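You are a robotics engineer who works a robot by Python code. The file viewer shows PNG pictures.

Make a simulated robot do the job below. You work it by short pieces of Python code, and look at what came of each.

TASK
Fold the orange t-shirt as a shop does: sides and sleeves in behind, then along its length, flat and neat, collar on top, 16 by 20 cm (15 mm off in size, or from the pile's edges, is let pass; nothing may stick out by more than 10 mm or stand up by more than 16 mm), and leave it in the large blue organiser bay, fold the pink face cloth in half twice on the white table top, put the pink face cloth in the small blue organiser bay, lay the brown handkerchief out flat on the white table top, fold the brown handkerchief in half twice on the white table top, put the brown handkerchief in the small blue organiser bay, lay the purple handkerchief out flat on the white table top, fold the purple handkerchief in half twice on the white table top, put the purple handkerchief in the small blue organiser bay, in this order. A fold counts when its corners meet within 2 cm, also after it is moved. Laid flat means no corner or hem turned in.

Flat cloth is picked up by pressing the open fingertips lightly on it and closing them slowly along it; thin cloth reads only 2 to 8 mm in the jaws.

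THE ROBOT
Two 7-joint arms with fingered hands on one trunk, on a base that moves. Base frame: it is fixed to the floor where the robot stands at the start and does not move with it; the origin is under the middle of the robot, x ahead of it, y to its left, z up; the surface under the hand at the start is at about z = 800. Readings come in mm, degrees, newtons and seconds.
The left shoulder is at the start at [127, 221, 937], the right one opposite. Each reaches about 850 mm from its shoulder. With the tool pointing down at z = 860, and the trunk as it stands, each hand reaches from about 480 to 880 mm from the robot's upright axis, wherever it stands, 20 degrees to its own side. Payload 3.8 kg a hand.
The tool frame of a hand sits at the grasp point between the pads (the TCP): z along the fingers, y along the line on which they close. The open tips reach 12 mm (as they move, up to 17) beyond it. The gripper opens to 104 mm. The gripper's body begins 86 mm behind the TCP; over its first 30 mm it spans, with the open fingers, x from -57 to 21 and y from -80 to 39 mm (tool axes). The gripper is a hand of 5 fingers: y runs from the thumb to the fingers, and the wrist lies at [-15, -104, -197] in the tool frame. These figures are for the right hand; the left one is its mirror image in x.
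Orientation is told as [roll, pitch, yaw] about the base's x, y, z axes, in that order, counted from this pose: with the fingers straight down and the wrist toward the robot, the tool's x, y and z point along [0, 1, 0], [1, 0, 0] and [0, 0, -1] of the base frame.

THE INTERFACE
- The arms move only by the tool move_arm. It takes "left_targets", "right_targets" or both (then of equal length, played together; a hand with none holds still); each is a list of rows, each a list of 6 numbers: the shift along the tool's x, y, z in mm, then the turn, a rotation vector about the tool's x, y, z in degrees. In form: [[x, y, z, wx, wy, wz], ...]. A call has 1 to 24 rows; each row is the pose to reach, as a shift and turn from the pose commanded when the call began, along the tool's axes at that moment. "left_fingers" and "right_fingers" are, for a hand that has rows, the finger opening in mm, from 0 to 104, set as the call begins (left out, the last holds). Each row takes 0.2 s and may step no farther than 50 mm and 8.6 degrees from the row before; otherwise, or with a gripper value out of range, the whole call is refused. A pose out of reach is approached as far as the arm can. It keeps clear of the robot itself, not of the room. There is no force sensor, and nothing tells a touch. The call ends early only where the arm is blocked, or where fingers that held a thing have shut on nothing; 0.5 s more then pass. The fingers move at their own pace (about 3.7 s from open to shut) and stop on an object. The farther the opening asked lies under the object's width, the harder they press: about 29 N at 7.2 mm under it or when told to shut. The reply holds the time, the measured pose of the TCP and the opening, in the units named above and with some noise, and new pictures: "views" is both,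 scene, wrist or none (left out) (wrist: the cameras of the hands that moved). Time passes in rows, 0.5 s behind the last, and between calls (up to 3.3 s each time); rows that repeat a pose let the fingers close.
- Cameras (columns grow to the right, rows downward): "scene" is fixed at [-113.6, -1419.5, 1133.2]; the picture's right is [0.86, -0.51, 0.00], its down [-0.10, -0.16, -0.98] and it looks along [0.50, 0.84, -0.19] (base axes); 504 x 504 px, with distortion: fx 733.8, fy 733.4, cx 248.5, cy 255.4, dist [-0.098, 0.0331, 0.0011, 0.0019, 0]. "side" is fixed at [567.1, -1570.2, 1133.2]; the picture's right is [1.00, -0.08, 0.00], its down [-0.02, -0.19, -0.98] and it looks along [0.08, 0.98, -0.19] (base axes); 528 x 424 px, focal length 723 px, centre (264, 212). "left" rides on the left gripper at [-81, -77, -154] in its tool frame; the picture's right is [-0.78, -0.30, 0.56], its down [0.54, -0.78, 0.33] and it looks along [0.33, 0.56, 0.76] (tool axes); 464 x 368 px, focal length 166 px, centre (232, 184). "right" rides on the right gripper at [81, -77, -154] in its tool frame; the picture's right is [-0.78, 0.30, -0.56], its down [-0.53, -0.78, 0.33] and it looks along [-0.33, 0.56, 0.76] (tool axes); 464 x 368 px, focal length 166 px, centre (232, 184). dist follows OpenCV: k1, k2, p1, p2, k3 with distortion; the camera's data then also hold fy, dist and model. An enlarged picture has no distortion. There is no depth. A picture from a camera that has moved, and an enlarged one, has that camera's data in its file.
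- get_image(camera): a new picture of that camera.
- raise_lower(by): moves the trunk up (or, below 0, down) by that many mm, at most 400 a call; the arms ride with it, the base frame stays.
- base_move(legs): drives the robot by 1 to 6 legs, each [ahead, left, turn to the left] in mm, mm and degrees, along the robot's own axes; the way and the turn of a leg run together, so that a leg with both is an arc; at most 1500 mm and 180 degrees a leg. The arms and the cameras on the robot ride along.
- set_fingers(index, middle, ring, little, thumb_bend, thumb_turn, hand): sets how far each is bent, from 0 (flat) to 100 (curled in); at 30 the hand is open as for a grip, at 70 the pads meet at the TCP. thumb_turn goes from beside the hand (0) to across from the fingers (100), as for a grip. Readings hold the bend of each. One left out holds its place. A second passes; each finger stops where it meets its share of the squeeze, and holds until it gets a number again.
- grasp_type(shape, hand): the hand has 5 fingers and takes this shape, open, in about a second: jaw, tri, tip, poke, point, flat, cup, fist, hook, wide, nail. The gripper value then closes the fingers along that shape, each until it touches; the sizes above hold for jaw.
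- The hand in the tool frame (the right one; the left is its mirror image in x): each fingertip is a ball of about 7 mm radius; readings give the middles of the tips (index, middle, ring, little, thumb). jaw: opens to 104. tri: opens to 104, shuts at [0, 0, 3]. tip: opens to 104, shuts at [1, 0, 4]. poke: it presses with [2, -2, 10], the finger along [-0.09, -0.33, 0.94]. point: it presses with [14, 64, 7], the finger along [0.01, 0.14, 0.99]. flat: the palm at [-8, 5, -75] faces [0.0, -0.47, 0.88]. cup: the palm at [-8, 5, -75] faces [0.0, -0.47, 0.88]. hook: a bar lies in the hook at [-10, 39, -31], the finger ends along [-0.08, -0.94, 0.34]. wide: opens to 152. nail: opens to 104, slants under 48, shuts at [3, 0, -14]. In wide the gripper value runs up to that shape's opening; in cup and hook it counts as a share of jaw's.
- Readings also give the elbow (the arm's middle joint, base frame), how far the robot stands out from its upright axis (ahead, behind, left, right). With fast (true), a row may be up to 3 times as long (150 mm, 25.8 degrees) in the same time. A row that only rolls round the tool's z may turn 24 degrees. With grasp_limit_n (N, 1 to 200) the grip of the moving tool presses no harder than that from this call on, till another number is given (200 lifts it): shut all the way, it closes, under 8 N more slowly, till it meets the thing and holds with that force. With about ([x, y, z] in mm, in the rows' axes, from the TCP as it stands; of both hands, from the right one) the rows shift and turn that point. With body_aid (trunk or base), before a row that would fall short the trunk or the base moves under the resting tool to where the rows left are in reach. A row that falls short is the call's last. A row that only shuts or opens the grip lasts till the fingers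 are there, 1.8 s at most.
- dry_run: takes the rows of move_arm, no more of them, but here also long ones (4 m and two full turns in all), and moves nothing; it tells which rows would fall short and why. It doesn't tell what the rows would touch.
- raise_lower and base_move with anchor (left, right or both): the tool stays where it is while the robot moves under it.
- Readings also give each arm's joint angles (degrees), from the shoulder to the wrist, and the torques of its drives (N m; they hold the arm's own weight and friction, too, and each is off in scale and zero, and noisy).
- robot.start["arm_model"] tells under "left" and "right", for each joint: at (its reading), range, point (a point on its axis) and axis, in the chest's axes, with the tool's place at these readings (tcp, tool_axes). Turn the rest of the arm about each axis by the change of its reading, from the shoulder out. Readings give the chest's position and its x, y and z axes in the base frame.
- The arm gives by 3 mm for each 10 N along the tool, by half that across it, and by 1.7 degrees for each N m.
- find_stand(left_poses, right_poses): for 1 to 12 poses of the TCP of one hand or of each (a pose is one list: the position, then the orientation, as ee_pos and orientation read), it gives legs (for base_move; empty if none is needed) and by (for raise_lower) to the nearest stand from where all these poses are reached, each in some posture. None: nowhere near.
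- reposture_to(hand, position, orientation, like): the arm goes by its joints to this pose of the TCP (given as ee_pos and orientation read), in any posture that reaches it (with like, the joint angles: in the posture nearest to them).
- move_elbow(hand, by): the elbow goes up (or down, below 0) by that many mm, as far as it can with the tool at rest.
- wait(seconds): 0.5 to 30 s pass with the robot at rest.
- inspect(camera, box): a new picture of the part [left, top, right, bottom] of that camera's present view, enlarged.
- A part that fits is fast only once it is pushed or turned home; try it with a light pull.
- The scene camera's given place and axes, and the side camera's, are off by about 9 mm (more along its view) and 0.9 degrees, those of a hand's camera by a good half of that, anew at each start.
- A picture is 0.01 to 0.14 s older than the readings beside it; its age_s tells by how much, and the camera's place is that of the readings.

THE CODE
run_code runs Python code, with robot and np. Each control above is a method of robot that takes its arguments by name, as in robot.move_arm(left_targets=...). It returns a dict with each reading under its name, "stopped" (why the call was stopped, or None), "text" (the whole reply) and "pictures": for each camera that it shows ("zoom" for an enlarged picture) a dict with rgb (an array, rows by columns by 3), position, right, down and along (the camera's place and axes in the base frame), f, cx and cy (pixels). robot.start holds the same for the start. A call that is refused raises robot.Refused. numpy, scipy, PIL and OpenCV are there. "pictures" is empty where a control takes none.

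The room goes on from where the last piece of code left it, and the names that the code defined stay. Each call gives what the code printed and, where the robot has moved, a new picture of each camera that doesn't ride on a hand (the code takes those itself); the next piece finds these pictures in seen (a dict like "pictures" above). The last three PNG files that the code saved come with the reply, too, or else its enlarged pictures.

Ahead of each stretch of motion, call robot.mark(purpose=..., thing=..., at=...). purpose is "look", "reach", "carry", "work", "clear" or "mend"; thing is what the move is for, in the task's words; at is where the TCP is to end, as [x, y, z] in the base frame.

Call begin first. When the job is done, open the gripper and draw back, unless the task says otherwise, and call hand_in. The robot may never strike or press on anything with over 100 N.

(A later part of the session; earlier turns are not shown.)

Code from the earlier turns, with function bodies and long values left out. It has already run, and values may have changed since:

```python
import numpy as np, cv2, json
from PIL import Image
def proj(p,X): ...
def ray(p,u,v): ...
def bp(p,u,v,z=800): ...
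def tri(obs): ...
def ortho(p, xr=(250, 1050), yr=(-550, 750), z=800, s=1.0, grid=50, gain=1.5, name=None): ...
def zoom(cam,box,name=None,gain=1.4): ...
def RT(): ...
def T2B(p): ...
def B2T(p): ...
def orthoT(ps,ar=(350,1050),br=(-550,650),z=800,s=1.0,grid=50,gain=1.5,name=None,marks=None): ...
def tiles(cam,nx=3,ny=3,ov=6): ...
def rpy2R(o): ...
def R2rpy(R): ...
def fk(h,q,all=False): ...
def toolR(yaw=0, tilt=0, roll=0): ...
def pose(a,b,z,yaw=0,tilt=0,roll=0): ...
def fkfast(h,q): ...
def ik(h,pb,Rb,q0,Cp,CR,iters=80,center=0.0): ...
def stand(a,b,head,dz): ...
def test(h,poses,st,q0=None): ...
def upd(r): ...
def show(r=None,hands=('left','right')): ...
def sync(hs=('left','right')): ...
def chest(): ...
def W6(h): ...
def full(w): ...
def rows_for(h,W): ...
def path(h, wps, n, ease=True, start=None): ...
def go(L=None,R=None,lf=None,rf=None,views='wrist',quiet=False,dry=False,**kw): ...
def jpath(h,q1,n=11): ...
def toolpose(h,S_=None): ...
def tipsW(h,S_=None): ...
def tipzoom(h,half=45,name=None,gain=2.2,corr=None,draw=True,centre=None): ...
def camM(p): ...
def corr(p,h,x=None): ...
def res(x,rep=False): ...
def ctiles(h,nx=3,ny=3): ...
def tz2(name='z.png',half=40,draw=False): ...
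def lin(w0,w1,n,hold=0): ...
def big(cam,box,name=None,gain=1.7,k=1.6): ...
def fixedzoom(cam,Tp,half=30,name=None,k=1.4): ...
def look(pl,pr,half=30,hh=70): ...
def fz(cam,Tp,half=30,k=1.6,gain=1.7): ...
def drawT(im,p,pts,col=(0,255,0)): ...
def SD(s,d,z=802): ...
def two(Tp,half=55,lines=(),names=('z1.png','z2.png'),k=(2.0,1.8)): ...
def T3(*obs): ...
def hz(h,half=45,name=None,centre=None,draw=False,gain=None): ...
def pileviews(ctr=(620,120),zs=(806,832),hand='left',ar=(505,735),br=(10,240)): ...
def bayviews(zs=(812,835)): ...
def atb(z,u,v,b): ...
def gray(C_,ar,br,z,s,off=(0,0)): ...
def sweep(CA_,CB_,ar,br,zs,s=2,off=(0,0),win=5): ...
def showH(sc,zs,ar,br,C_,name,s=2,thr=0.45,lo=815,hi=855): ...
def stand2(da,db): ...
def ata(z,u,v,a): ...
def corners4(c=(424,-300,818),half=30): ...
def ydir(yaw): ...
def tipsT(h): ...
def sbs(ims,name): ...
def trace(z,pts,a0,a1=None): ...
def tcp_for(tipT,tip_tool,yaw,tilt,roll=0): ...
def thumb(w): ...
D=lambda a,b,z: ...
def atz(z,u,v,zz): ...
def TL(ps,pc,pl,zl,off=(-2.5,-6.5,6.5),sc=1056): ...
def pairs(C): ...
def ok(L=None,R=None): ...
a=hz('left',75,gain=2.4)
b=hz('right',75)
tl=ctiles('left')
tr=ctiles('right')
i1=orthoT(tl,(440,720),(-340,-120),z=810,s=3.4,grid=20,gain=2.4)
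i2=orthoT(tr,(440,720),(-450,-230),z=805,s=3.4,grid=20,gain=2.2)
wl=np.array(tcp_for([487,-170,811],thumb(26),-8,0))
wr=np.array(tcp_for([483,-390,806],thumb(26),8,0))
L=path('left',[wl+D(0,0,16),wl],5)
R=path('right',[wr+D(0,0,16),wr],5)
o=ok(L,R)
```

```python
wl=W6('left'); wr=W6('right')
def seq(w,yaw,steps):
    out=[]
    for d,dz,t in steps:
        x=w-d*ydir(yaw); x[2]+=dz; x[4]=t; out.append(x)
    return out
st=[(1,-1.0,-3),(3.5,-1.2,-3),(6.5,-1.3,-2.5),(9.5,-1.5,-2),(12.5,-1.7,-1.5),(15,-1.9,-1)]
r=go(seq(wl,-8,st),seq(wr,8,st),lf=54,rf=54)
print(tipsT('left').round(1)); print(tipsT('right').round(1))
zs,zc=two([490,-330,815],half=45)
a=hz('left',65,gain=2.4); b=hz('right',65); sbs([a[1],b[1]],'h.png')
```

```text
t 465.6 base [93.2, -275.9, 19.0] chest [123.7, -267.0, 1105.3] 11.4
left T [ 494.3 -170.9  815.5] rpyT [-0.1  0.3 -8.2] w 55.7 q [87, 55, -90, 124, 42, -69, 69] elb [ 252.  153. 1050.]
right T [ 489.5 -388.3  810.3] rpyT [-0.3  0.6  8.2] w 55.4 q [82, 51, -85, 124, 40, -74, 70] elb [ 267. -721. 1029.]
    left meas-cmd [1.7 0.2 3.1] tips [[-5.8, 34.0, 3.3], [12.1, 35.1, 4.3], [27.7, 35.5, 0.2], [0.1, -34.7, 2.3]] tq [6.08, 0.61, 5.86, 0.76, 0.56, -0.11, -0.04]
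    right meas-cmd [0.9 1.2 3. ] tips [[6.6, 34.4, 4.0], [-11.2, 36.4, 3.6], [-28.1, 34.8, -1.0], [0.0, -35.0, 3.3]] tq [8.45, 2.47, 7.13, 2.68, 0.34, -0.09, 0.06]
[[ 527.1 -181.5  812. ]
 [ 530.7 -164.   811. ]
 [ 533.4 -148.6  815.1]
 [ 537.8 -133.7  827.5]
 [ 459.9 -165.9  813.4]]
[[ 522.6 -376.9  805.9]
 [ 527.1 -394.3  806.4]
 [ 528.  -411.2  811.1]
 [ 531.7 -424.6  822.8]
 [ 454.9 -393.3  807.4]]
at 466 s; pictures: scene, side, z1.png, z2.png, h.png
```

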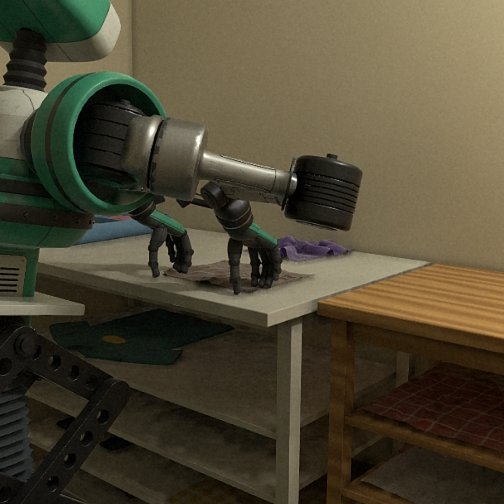

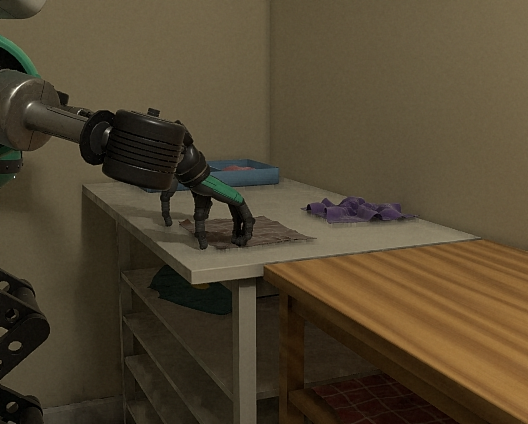

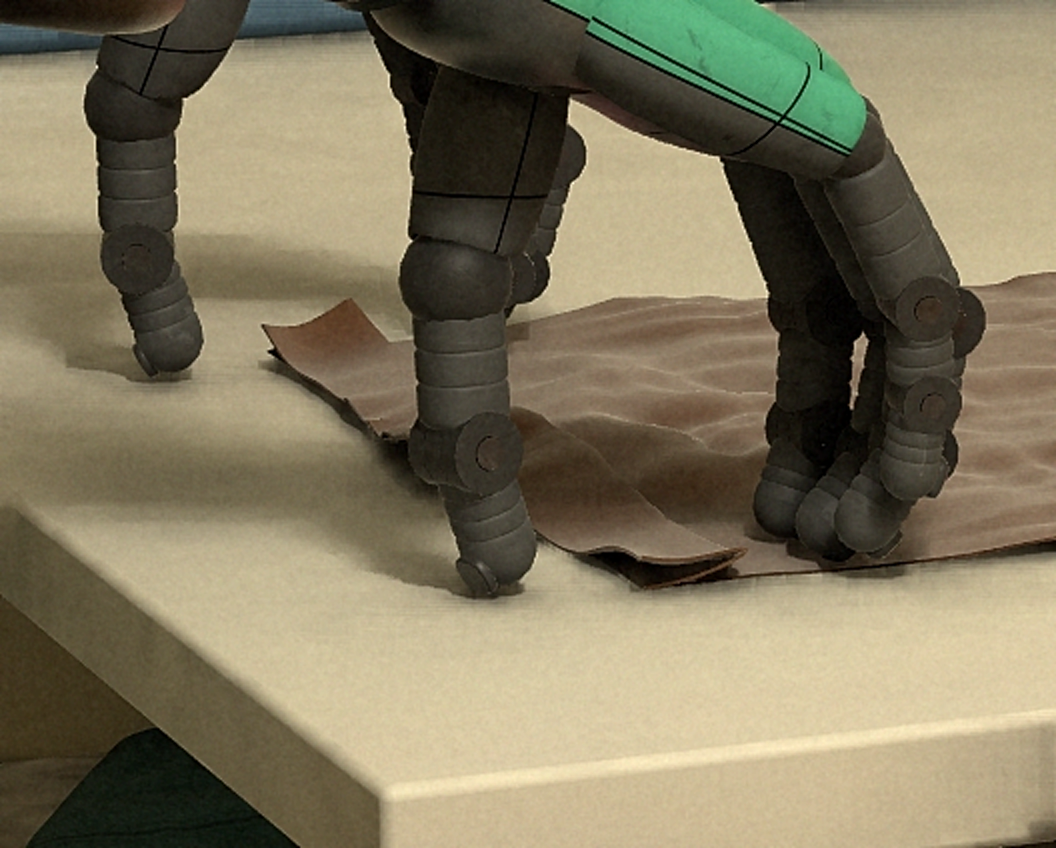

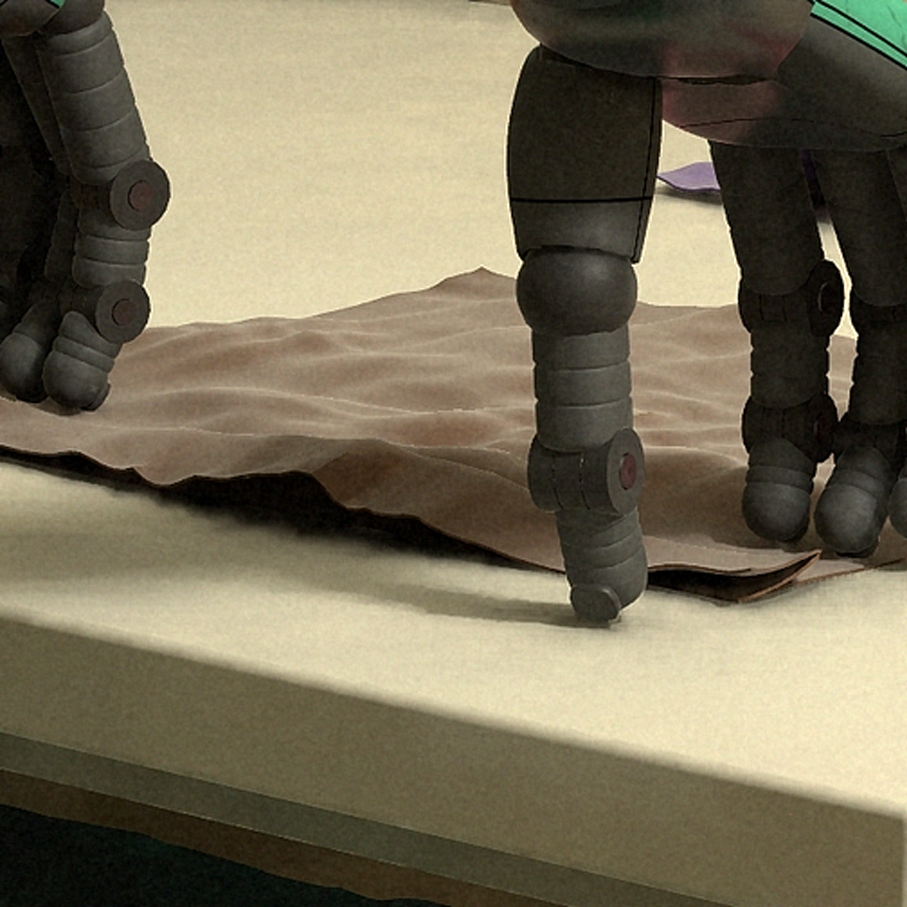

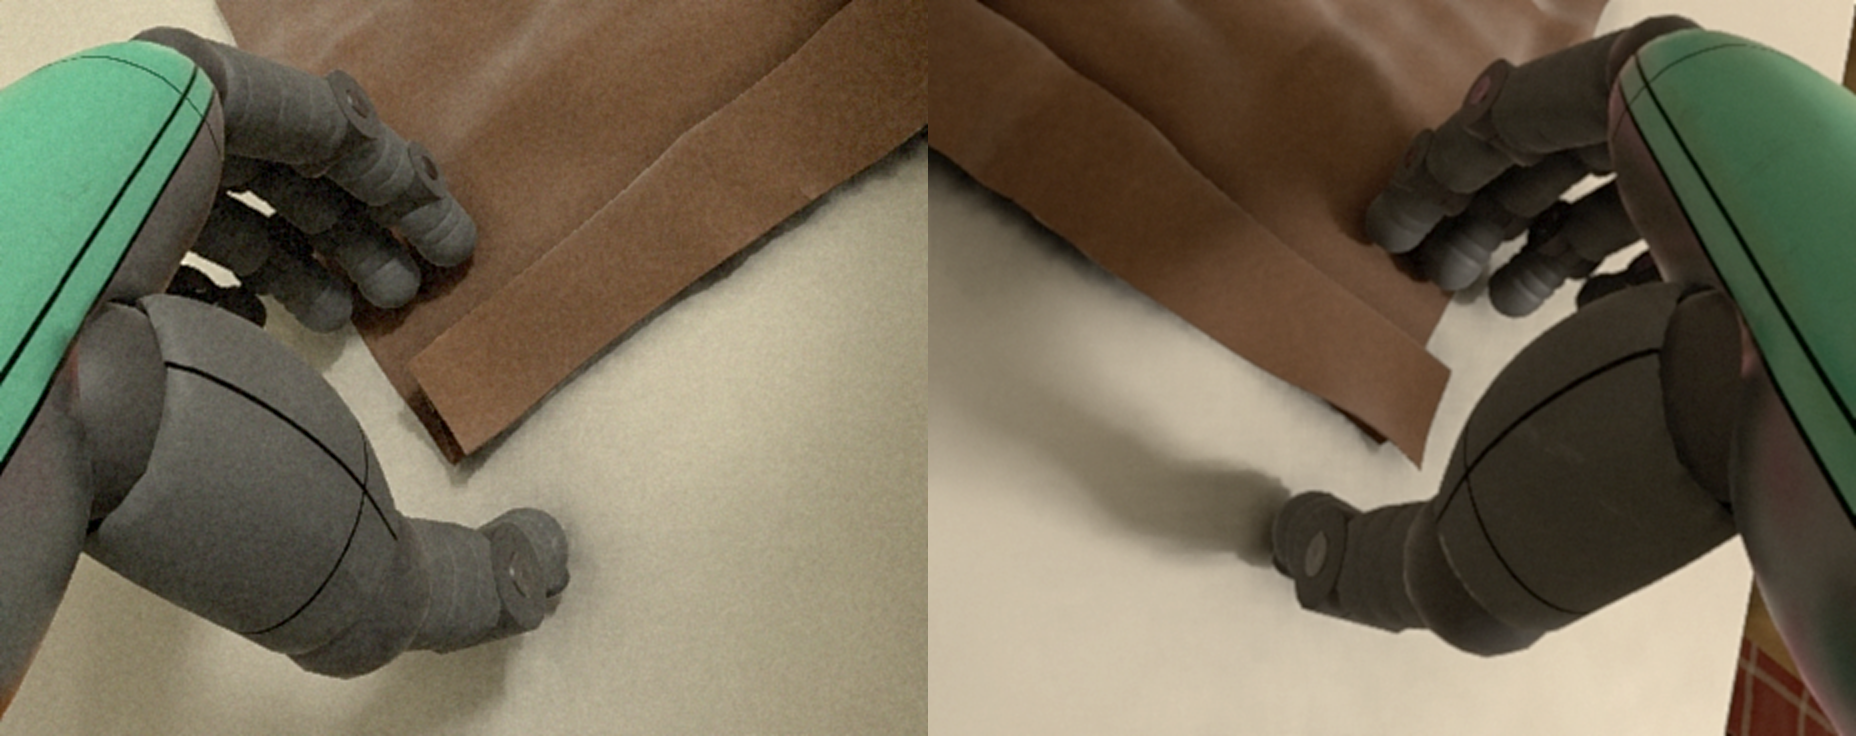

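```python
zl=a[0]; zr=b[0]
def shifted(z,off):
    z2=dict(z); z2['position']=np.array(z['position'])-T2B(np.array(off,float)); return z2
zl2=shifted(zl,(-2.5,-6,6.5))
print('L apex');T3((zs,348,298),(zl2,407/2,366/2))
print('L corner');T3((zs,262,325),(zl2,466/2,454/2))
print('L hinge');T3((zs,268,352),(zl2,456/2,462/2))
print('R apex');T3((zs,745,549),(zc,820,551)); T3((zs,745,549),(zc,820,551),(zr,521/2,371/2))
print('R hinge');T3((zs,648,589),(zc,740,602)); T3((zs,648,589),(zc,740,602),(zr,(1383-928)/2,443/2))
z1,i1=fz('side',[490,-280,808],half=32,k=1.7,gain=2.0); z2,i2=fz('scene',[490,-280,808],half=55,k=2.0,gain=2.0); Image.fromarray(i1).save('z1.png'); Image.fromarray(i2).save('z2.png')
```

```text
L apex
[ 505.5 -156.3  811.1] [array([ 2.5, -1.7]), array([0.8, 1.7])]
L corner
[ 484.2 -157.3  806.6] [array([ 3.7, -1.6]), array([1. , 2.5])]
L hinge
[ 487.7 -150.5  798.6] [array([ 4.3, -1.8]), array([1.1, 2.7])]
R apex
[ 508.2 -407.7  805.2] [array([-0.3, -1.6]), array([0.6, 1.4])]
[ 506.4 -407.9  804.4] [array([-8.4,  3.4]), array([-4.9,  7.2]), array([ 6.5, -4.1])]
R hinge
[ 488.4 -404.2  798.1] [array([-0.3, -1.5]), array([0.6, 1.3])]
[ 486.4 -404.3  797.3] [array([-9.4,  3.1]), array([-5.8,  6.8]), array([ 7.1, -4.6])]
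at 466 s; pictures: z1.png, z2.png
```

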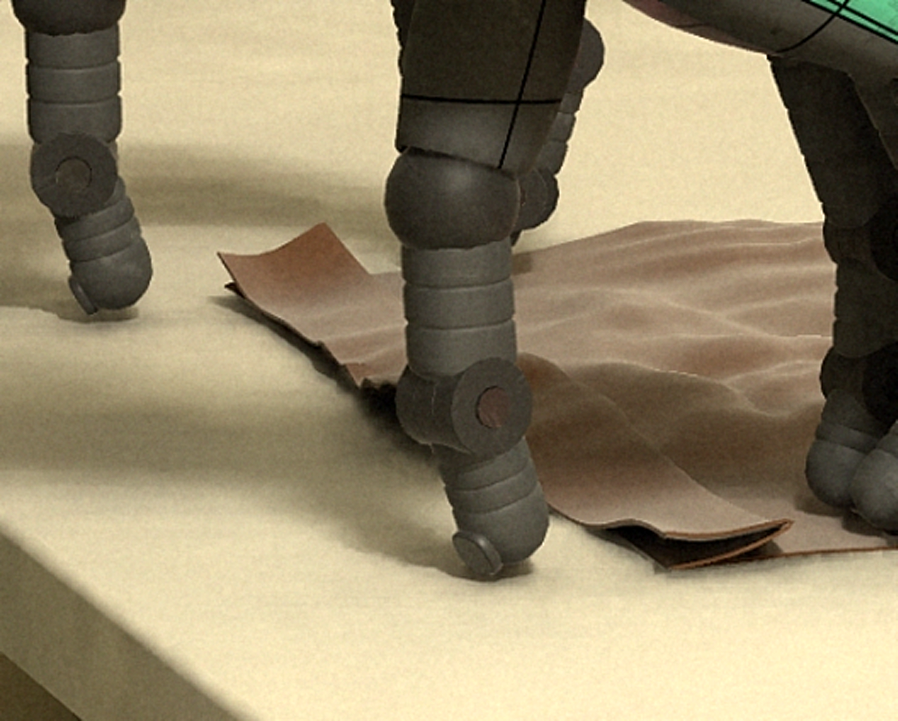

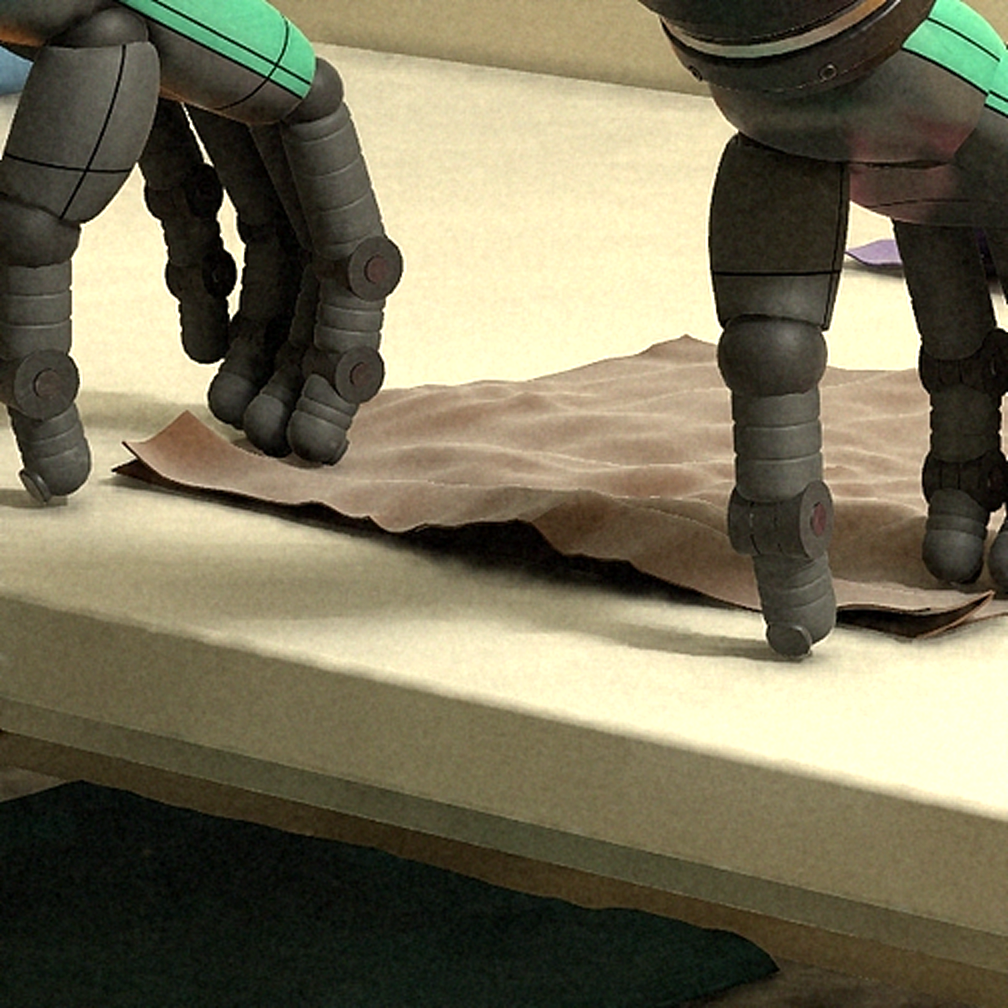

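```python
wl=W6('left'); wr=W6('right'); print(wl.round(1),wr.round(1))
robot.mark(purpose='mend',thing='brown handkerchief',at=list(T2B([481,-163,816])))
L=[[492,-171,817.5,-8,-0.5,0],[491,-167,817.2,-8,0,0],[489.5,-164.5,816.6,-8,0,0],[488,-164,816.2,-8,0,0],[486.5,-163.8,816.0,-8,0,0],[485,-163.6,816,-8,0,0],[483.5,-163.4,816,-8,0,0],[482,-163.2,816,-8,0,0],[481,-163,816,-8,0,0]]
R=lin(wr,[wr[0],wr[1],811.5,8,0,0],2,7)
r=go(L,R,lf=9)
print(tipsT('left').round(1)); print(tipsT('right').round(1))
z1,i1=fz('side',[490,-280,808],half=32,k=1.7,gain=2.0); z2,i2=fz('scene',[490,-280,808],half=55,k=2.0,gain=2.0); Image.fromarray(i1).save('z1.png'); Image.fromarray(i2).save('z2.png')
a=hz('left',50,gain=2.4); b=hz('right',65); sbs([a[1],b[1]],'h.png')
```

```text
[ 492.6 -171.1  812.4   -8.    -1.     0. ] [ 488.7 -389.5  807.3    8.    -1.     0. ]
t 467.9 base [93.1, -275.9, 19.0] chest [124.6, -267.0, 1105.1] 11.4
left T [ 481.6 -162.3  816. ] rpyT [-0.1  0.3 -8.2] w 5.0 q [86, 58, -90, 127, 42, -69, 69] elb [ 240.  163. 1051.]
right T [ 488.4 -388.7  811.6] rpyT [-0.1 -0.1  8.3] w 53.9 q [81, 52, -85, 125, 39, -74, 71] elb [ 265. -723. 1029.]
    left meas-cmd [0.6 0.7 0. ] tips [[-6.2, 7.9, 4.2], [11.5, 7.8, 3.2], [28.4, 3.4, -0.3], [0.2, -8.9, 1.4]] tq [7.13, 1.08, 8.55, 1.15, -0.68, 0.14, 0.02]
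    right meas-cmd [-0.3  0.8  0.1] tips [[5.6, 34.3, 3.7], [-10.8, 33.1, 4.2], [-28.1, 34.8, -1.0], [0.0, -35.0, 3.3]] tq [9.81, 2.56, 9.78, 2.62, -0.76, 0.3, 0.08]
[[ 488.5 -169.6  811.8]
 [ 490.9 -152.1  812.7]
 [ 489.  -134.7  816.2]
 [ 492.4 -120.2  827.9]
 [ 472.8 -160.9  814.6]]
[[ 521.5 -378.2  808. ]
 [ 522.7 -394.6  807.5]
 [ 526.9 -411.5  812.7]
 [ 530.4 -425.   824.4]
 [ 453.7 -393.7  808.2]]
at 468 s; pictures: scene, side, z1.png, z2.png, h.png
```

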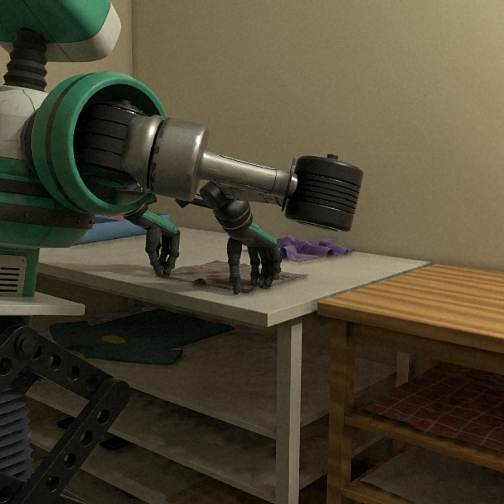

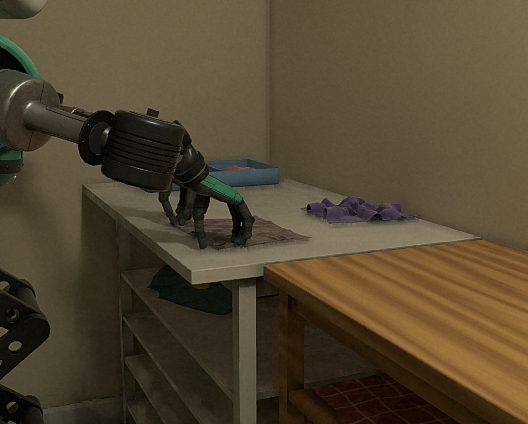

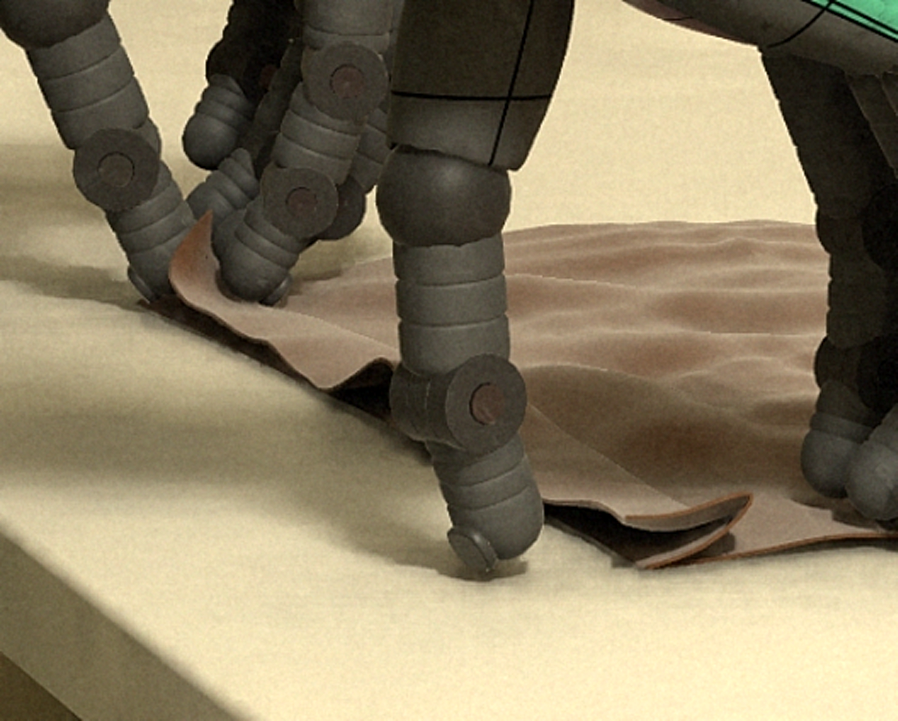

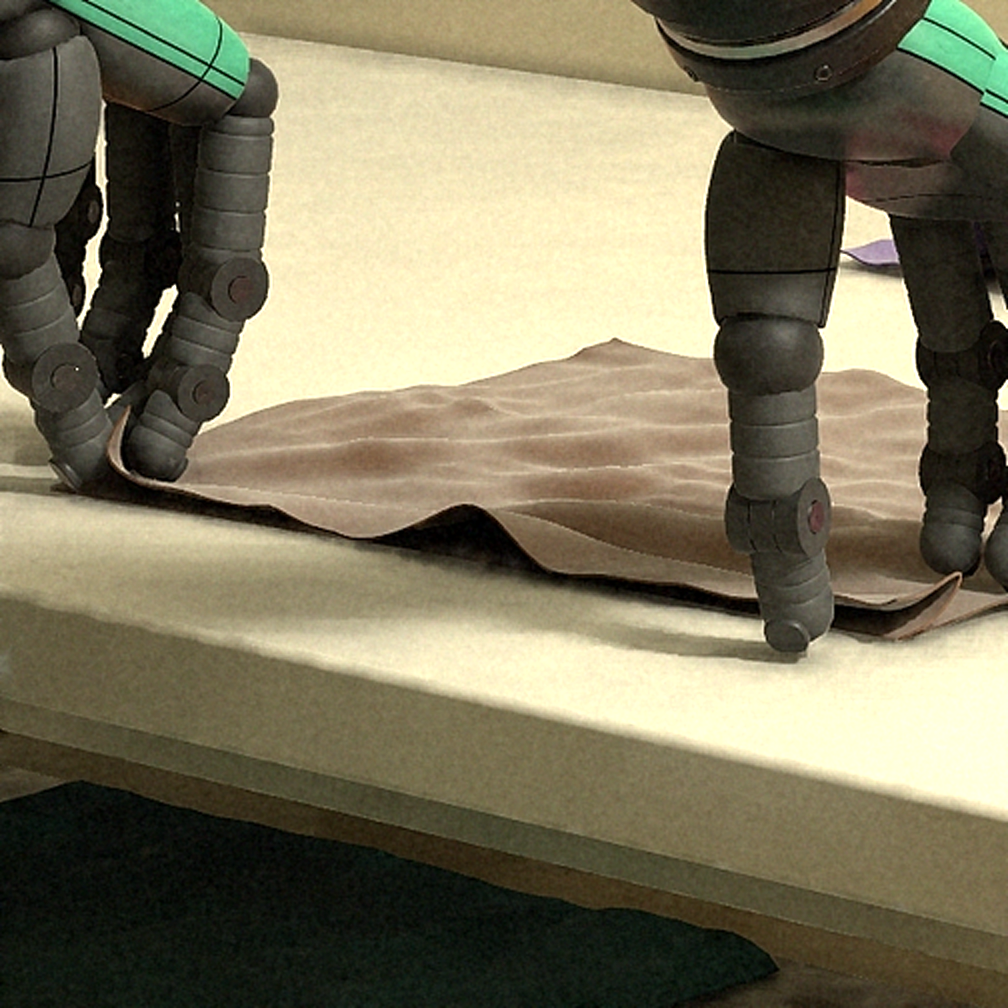

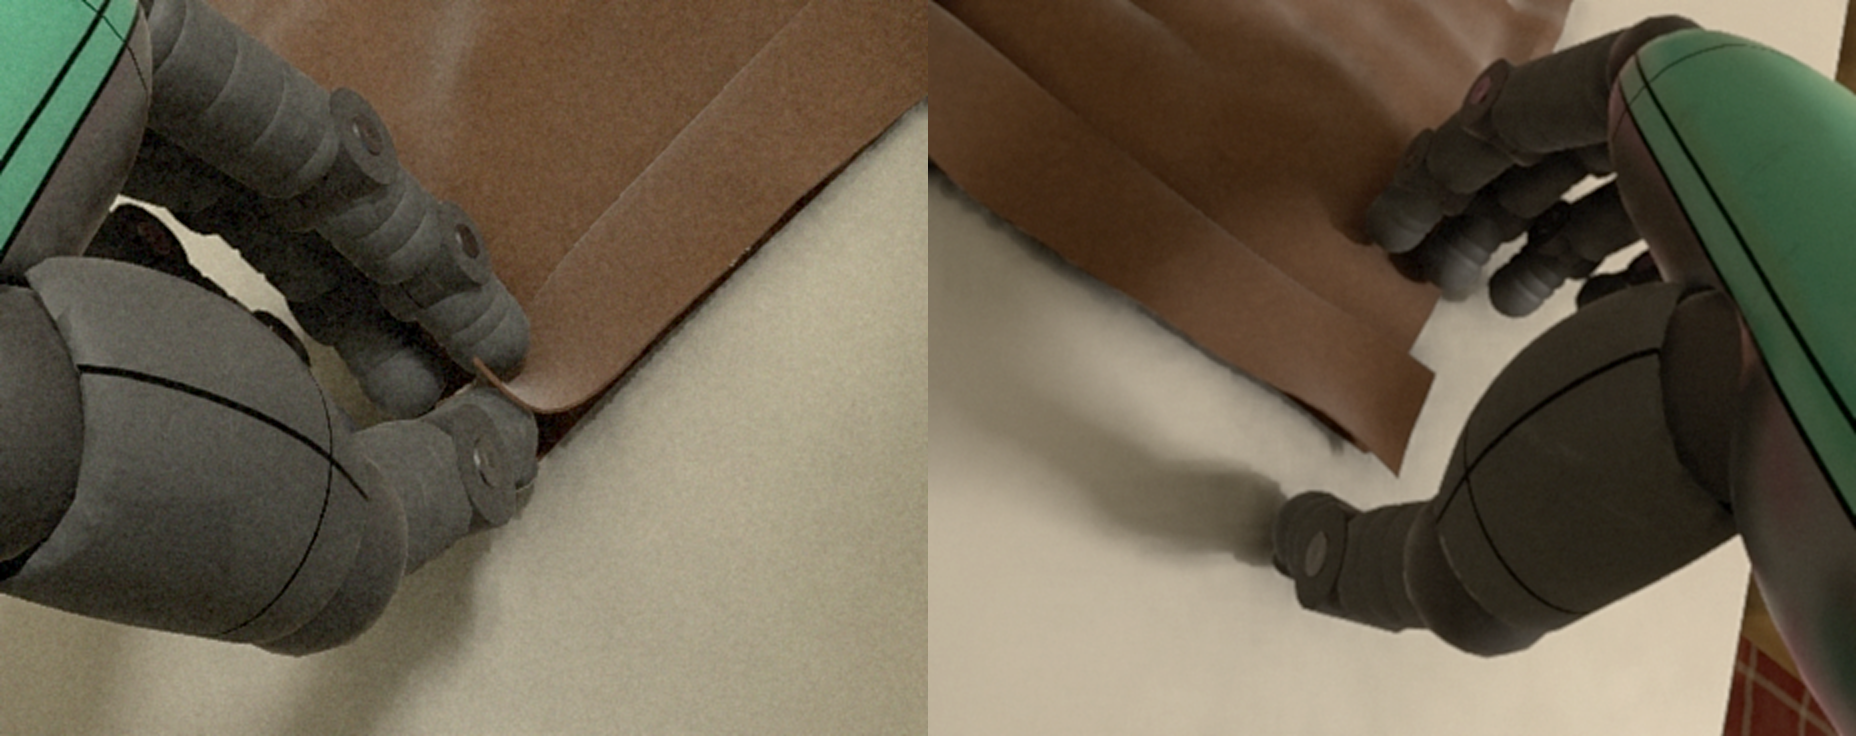

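```python
zr=b[0]
for zz in (802,806,810): print(zz,'corner',atz(zr,(1398-928)/2,476/2,zz),'apex',atz(zr,(1434-928)/2,374/2,zz),'hinge',atz(zr,(1366-928)/2,452/2,zz))
T3((z1,626,522),(z2,897,606))
z3,i3=fz('side',[480,-405,806],half=14,k=1.3,gain=2.2); z4,i4=fz('scene',[480,-405,806],half=14,k=1.3,gain=2.2); sbs([i3,i4],'z1.png')
```

```text
802 corner [ 476.5 -406.9  802. ] apex [ 501.3 -404.8  802. ] hinge [ 476.5 -397.9  802. ]
806 corner [ 474.7 -404.8  806. ] apex [ 498.8 -402.7  806. ] hinge [ 474.7 -396.   806. ]
810 corner [ 472.9 -402.8  810. ] apex [ 496.4 -400.7  810. ] hinge [ 472.8 -394.2  810. ]
[ 477.5 -407.   807.7] [array([-0.3, -0.8]), array([0.5, 0.4])]
at 468 s; pictures: z1.png
```

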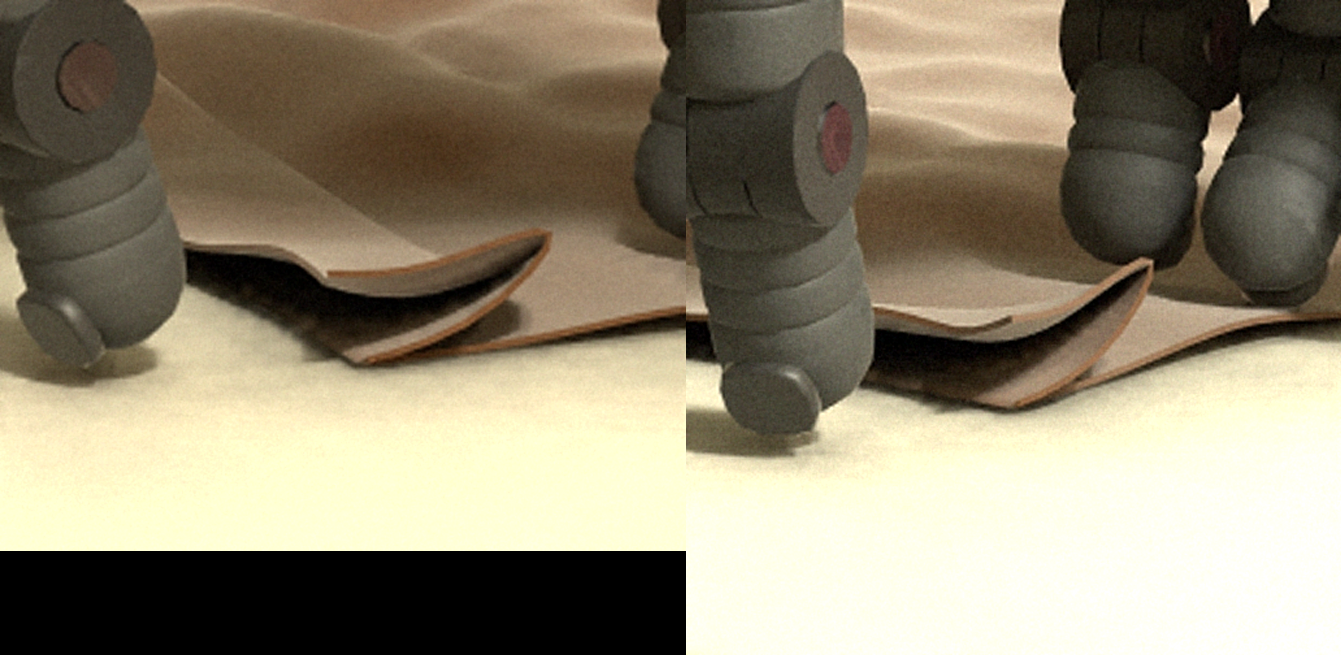

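```python
wl=W6('left'); wr=W6('right')
robot.mark(purpose='mend',thing='brown handkerchief',at=list(T2B([477,-399.5,811])))
R=[[488,-392,812.0,8,0,0],[486.5,-396,811.8,8,0,0],[485,-398.5,811.3,8,0,0],[483.5,-399,811,8,0,0],[482,-399.2,810.8,8,0,0],[480.5,-399.3,810.8,8,0,0],[479,-399.4,810.8,8,0,0],[478,-399.5,810.8,8,0,0],[477,-399.5,810.8,8,0,0]]
L=[wl]*9
r=go(L,R,lf=0,rf=9,grasp_limit_n=12)
print(tipsT('left').round(1)); print(tipsT('right').round(1))
z3,i3=fz('side',[480,-400,808],half=16,k=1.3,gain=2.2); z4,i4=fz('scene',[480,-400,808],half=16,k=1.3,gain=2.2); sbs([i3,i4],'z1.png')
z2,i2=fz('scene',[490,-280,808],half=55,k=2.0,gain=2.0); Image.fromarray(i2).save('z2.png')
a=hz('left',45,gain=2.4); b=hz('right',45); sbs([a[1],b[1]],'h.png')
```

```text
t 470.1 base [93.1, -276.0, 19.0] chest [124.5, -267.1, 1105.1] 11.4
left T [ 481.4 -162.5  816.3] rpyT [-0.1  0.3 -8.2] w 0.0 q [86, 58, -90, 127, 42, -69, 69] elb [ 240.  163. 1051.]
right T [ 477.4 -398.8  811.5] rpyT [-0.1 -0.1  8.3] w 5.3 q [80, 55, -85, 128, 38, -73, 71] elb [ 254. -734. 1031.]
    left meas-cmd [0.4 0.5 0.3] tips [[-5.9, 6.1, 3.7], [10.8, 2.3, 1.7], [27.6, -0.7, -0.8], [0.8, -4.9, 1.3]] tq [7.0, 0.98, 8.06, 0.71, -0.76, 0.08, 0.0]
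    right meas-cmd [0.4 0.7 0.7] tips [[6.9, 6.9, 2.6], [-11.2, 8.2, 3.8], [-27.4, 3.6, 1.3], [-0.6, -8.7, 2.6]] tq [9.49, 2.62, 8.76, 2.62, -0.83, 0.38, 0.08]
[[ 486.6 -169.2  812.6]
 [ 485.2 -152.1  814.6]
 [ 484.7 -135.1  817.1]
 [ 489.4 -121.2  828.3]
 [ 476.7 -161.   815. ]]
[[ 483.2 -391.   808.9]
 [ 487.1 -408.7  807.7]
 [ 484.9 -425.4  810.3]
 [ 489.7 -440.9  823.3]
 [ 468.8 -400.7  808.9]]
at 470 s; pictures: scene, side, z1.png, z2.png, h.png
```

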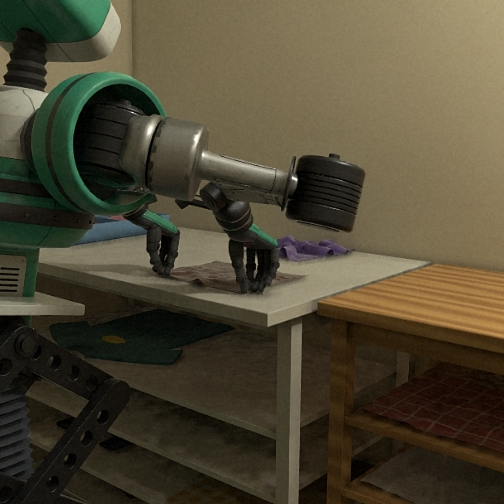

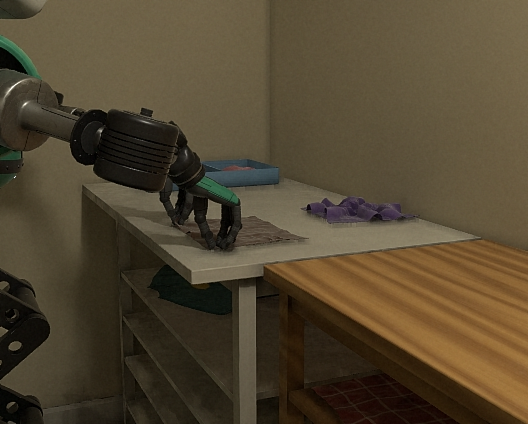

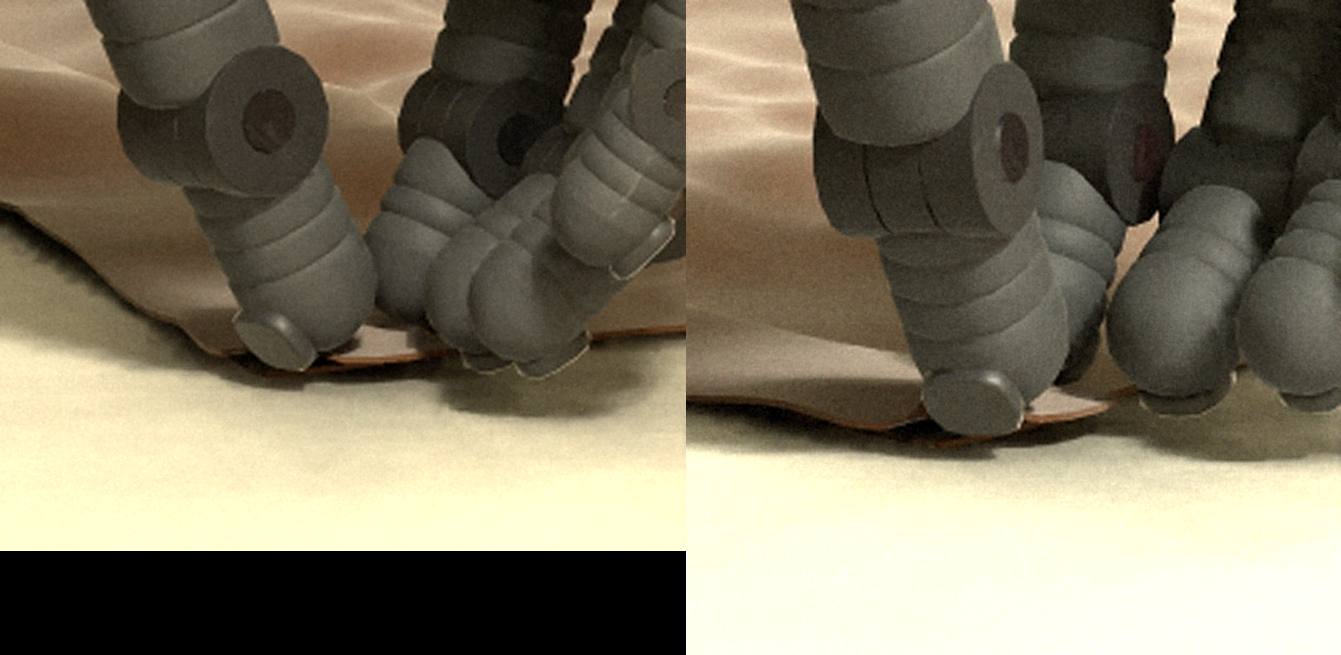

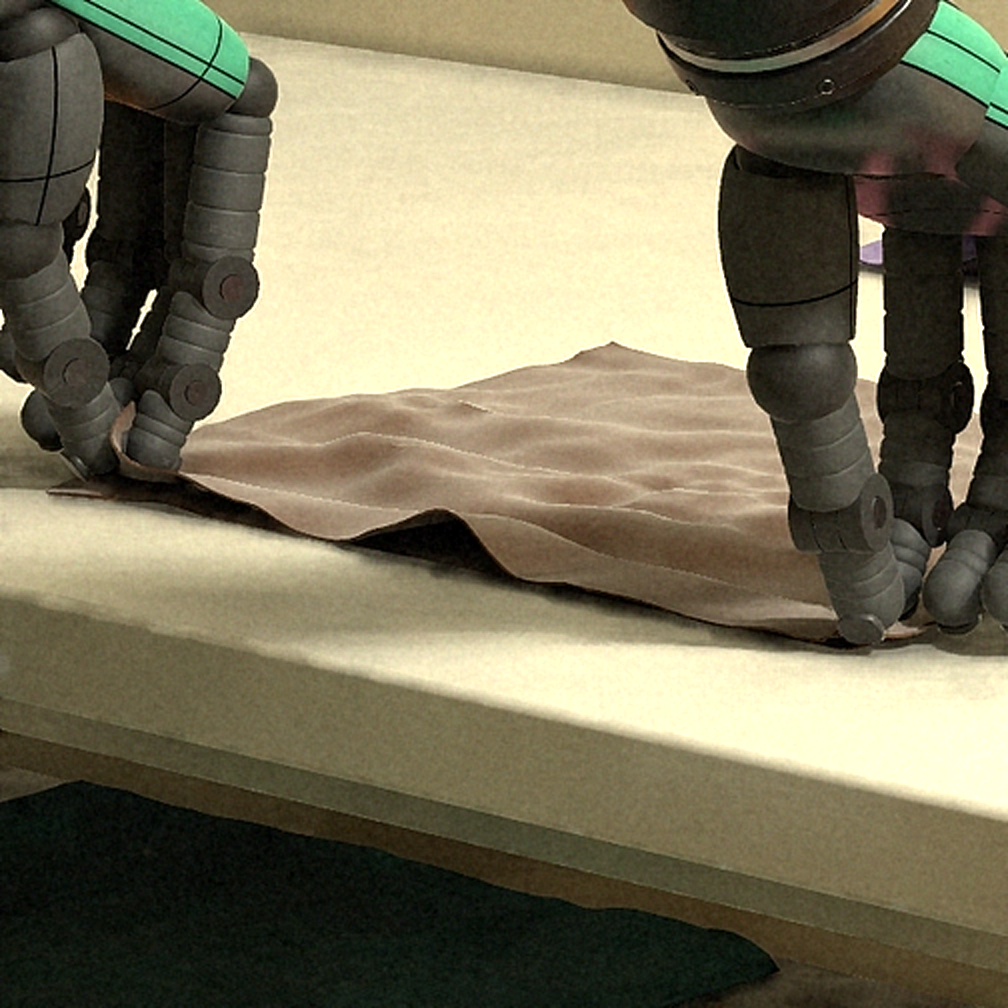

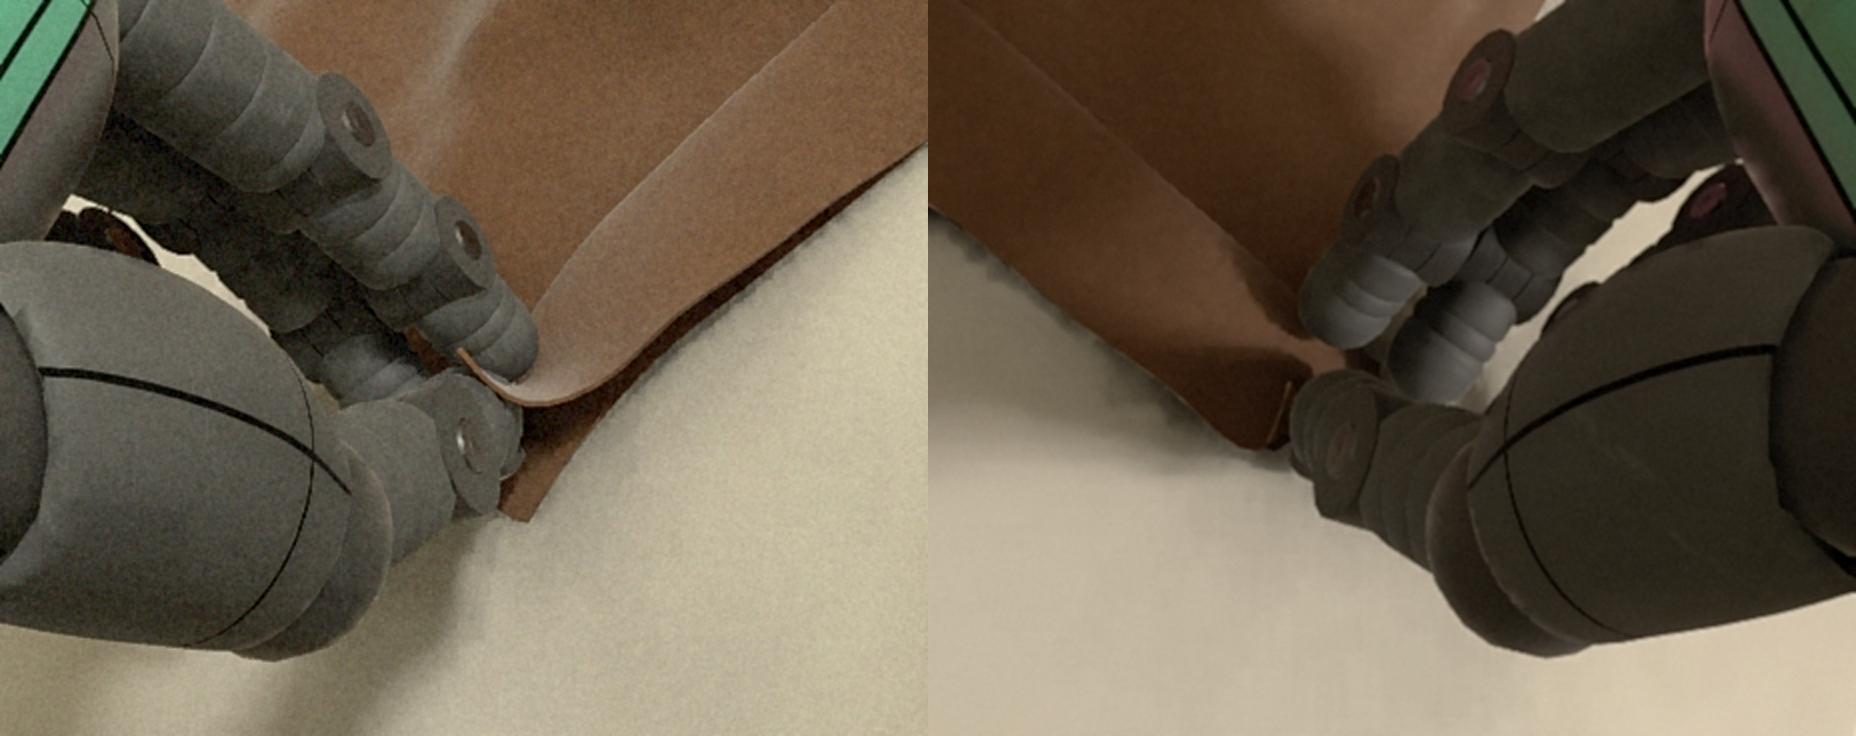

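```python
wr=W6('right')
R=[[476,-400,818,8,0,0],[474,-399,823,8,0,0],[472,-395,824,8,0,0],[470,-391,823,8,0,0],[469,-390,820,8,0,0]]
r=go(None,R,rf=34)
print(tipsT('right').round(1))
z3,i3=fz('side',[470,-395,808],half=16,k=1.3,gain=2.2); z4,i4=fz('scene',[470,-395,808],half=16,k=1.3,gain=2.2); sbs([i3,i4],'z1.png')
z2,i2=fz('scene',[490,-280,808],half=55,k=2.0,gain=2.0); Image.fromarray(i2).save('z2.png')
b=hz('right',50,name='h.png')
```

```text
t 471.8 base [93.1, -276.0, 19.0] chest [124.5, -267.1, 1104.9] 11.4
right T [ 469.  -388.9  820.2] rpyT [-0.1 -0.1  8.3] w 33.3 q [82, 53, -86, 129, 39, -76, 73] elb [ 260. -729. 1034.]
    right meas-cmd [0.  1.1 0.2] tips [[5.4, 23.7, 4.3], [-10.9, 24.0, 3.3], [-28.0, 24.7, 1.1], [-0.2, -25.4, 3.2]] tq [10.27, 1.64, 9.49, 2.04, -0.76, 0.3, 0.04]
[[ 491.7 -380.1  815.9]
 [ 494.4 -396.2  817. ]
 [ 497.5 -413.   819.2]
 [ 501.  -427.5  831.9]
 [ 443.9 -392.8  817. ]]
at 472 s; pictures: scene, side, z1.png, z2.png, h.png
```

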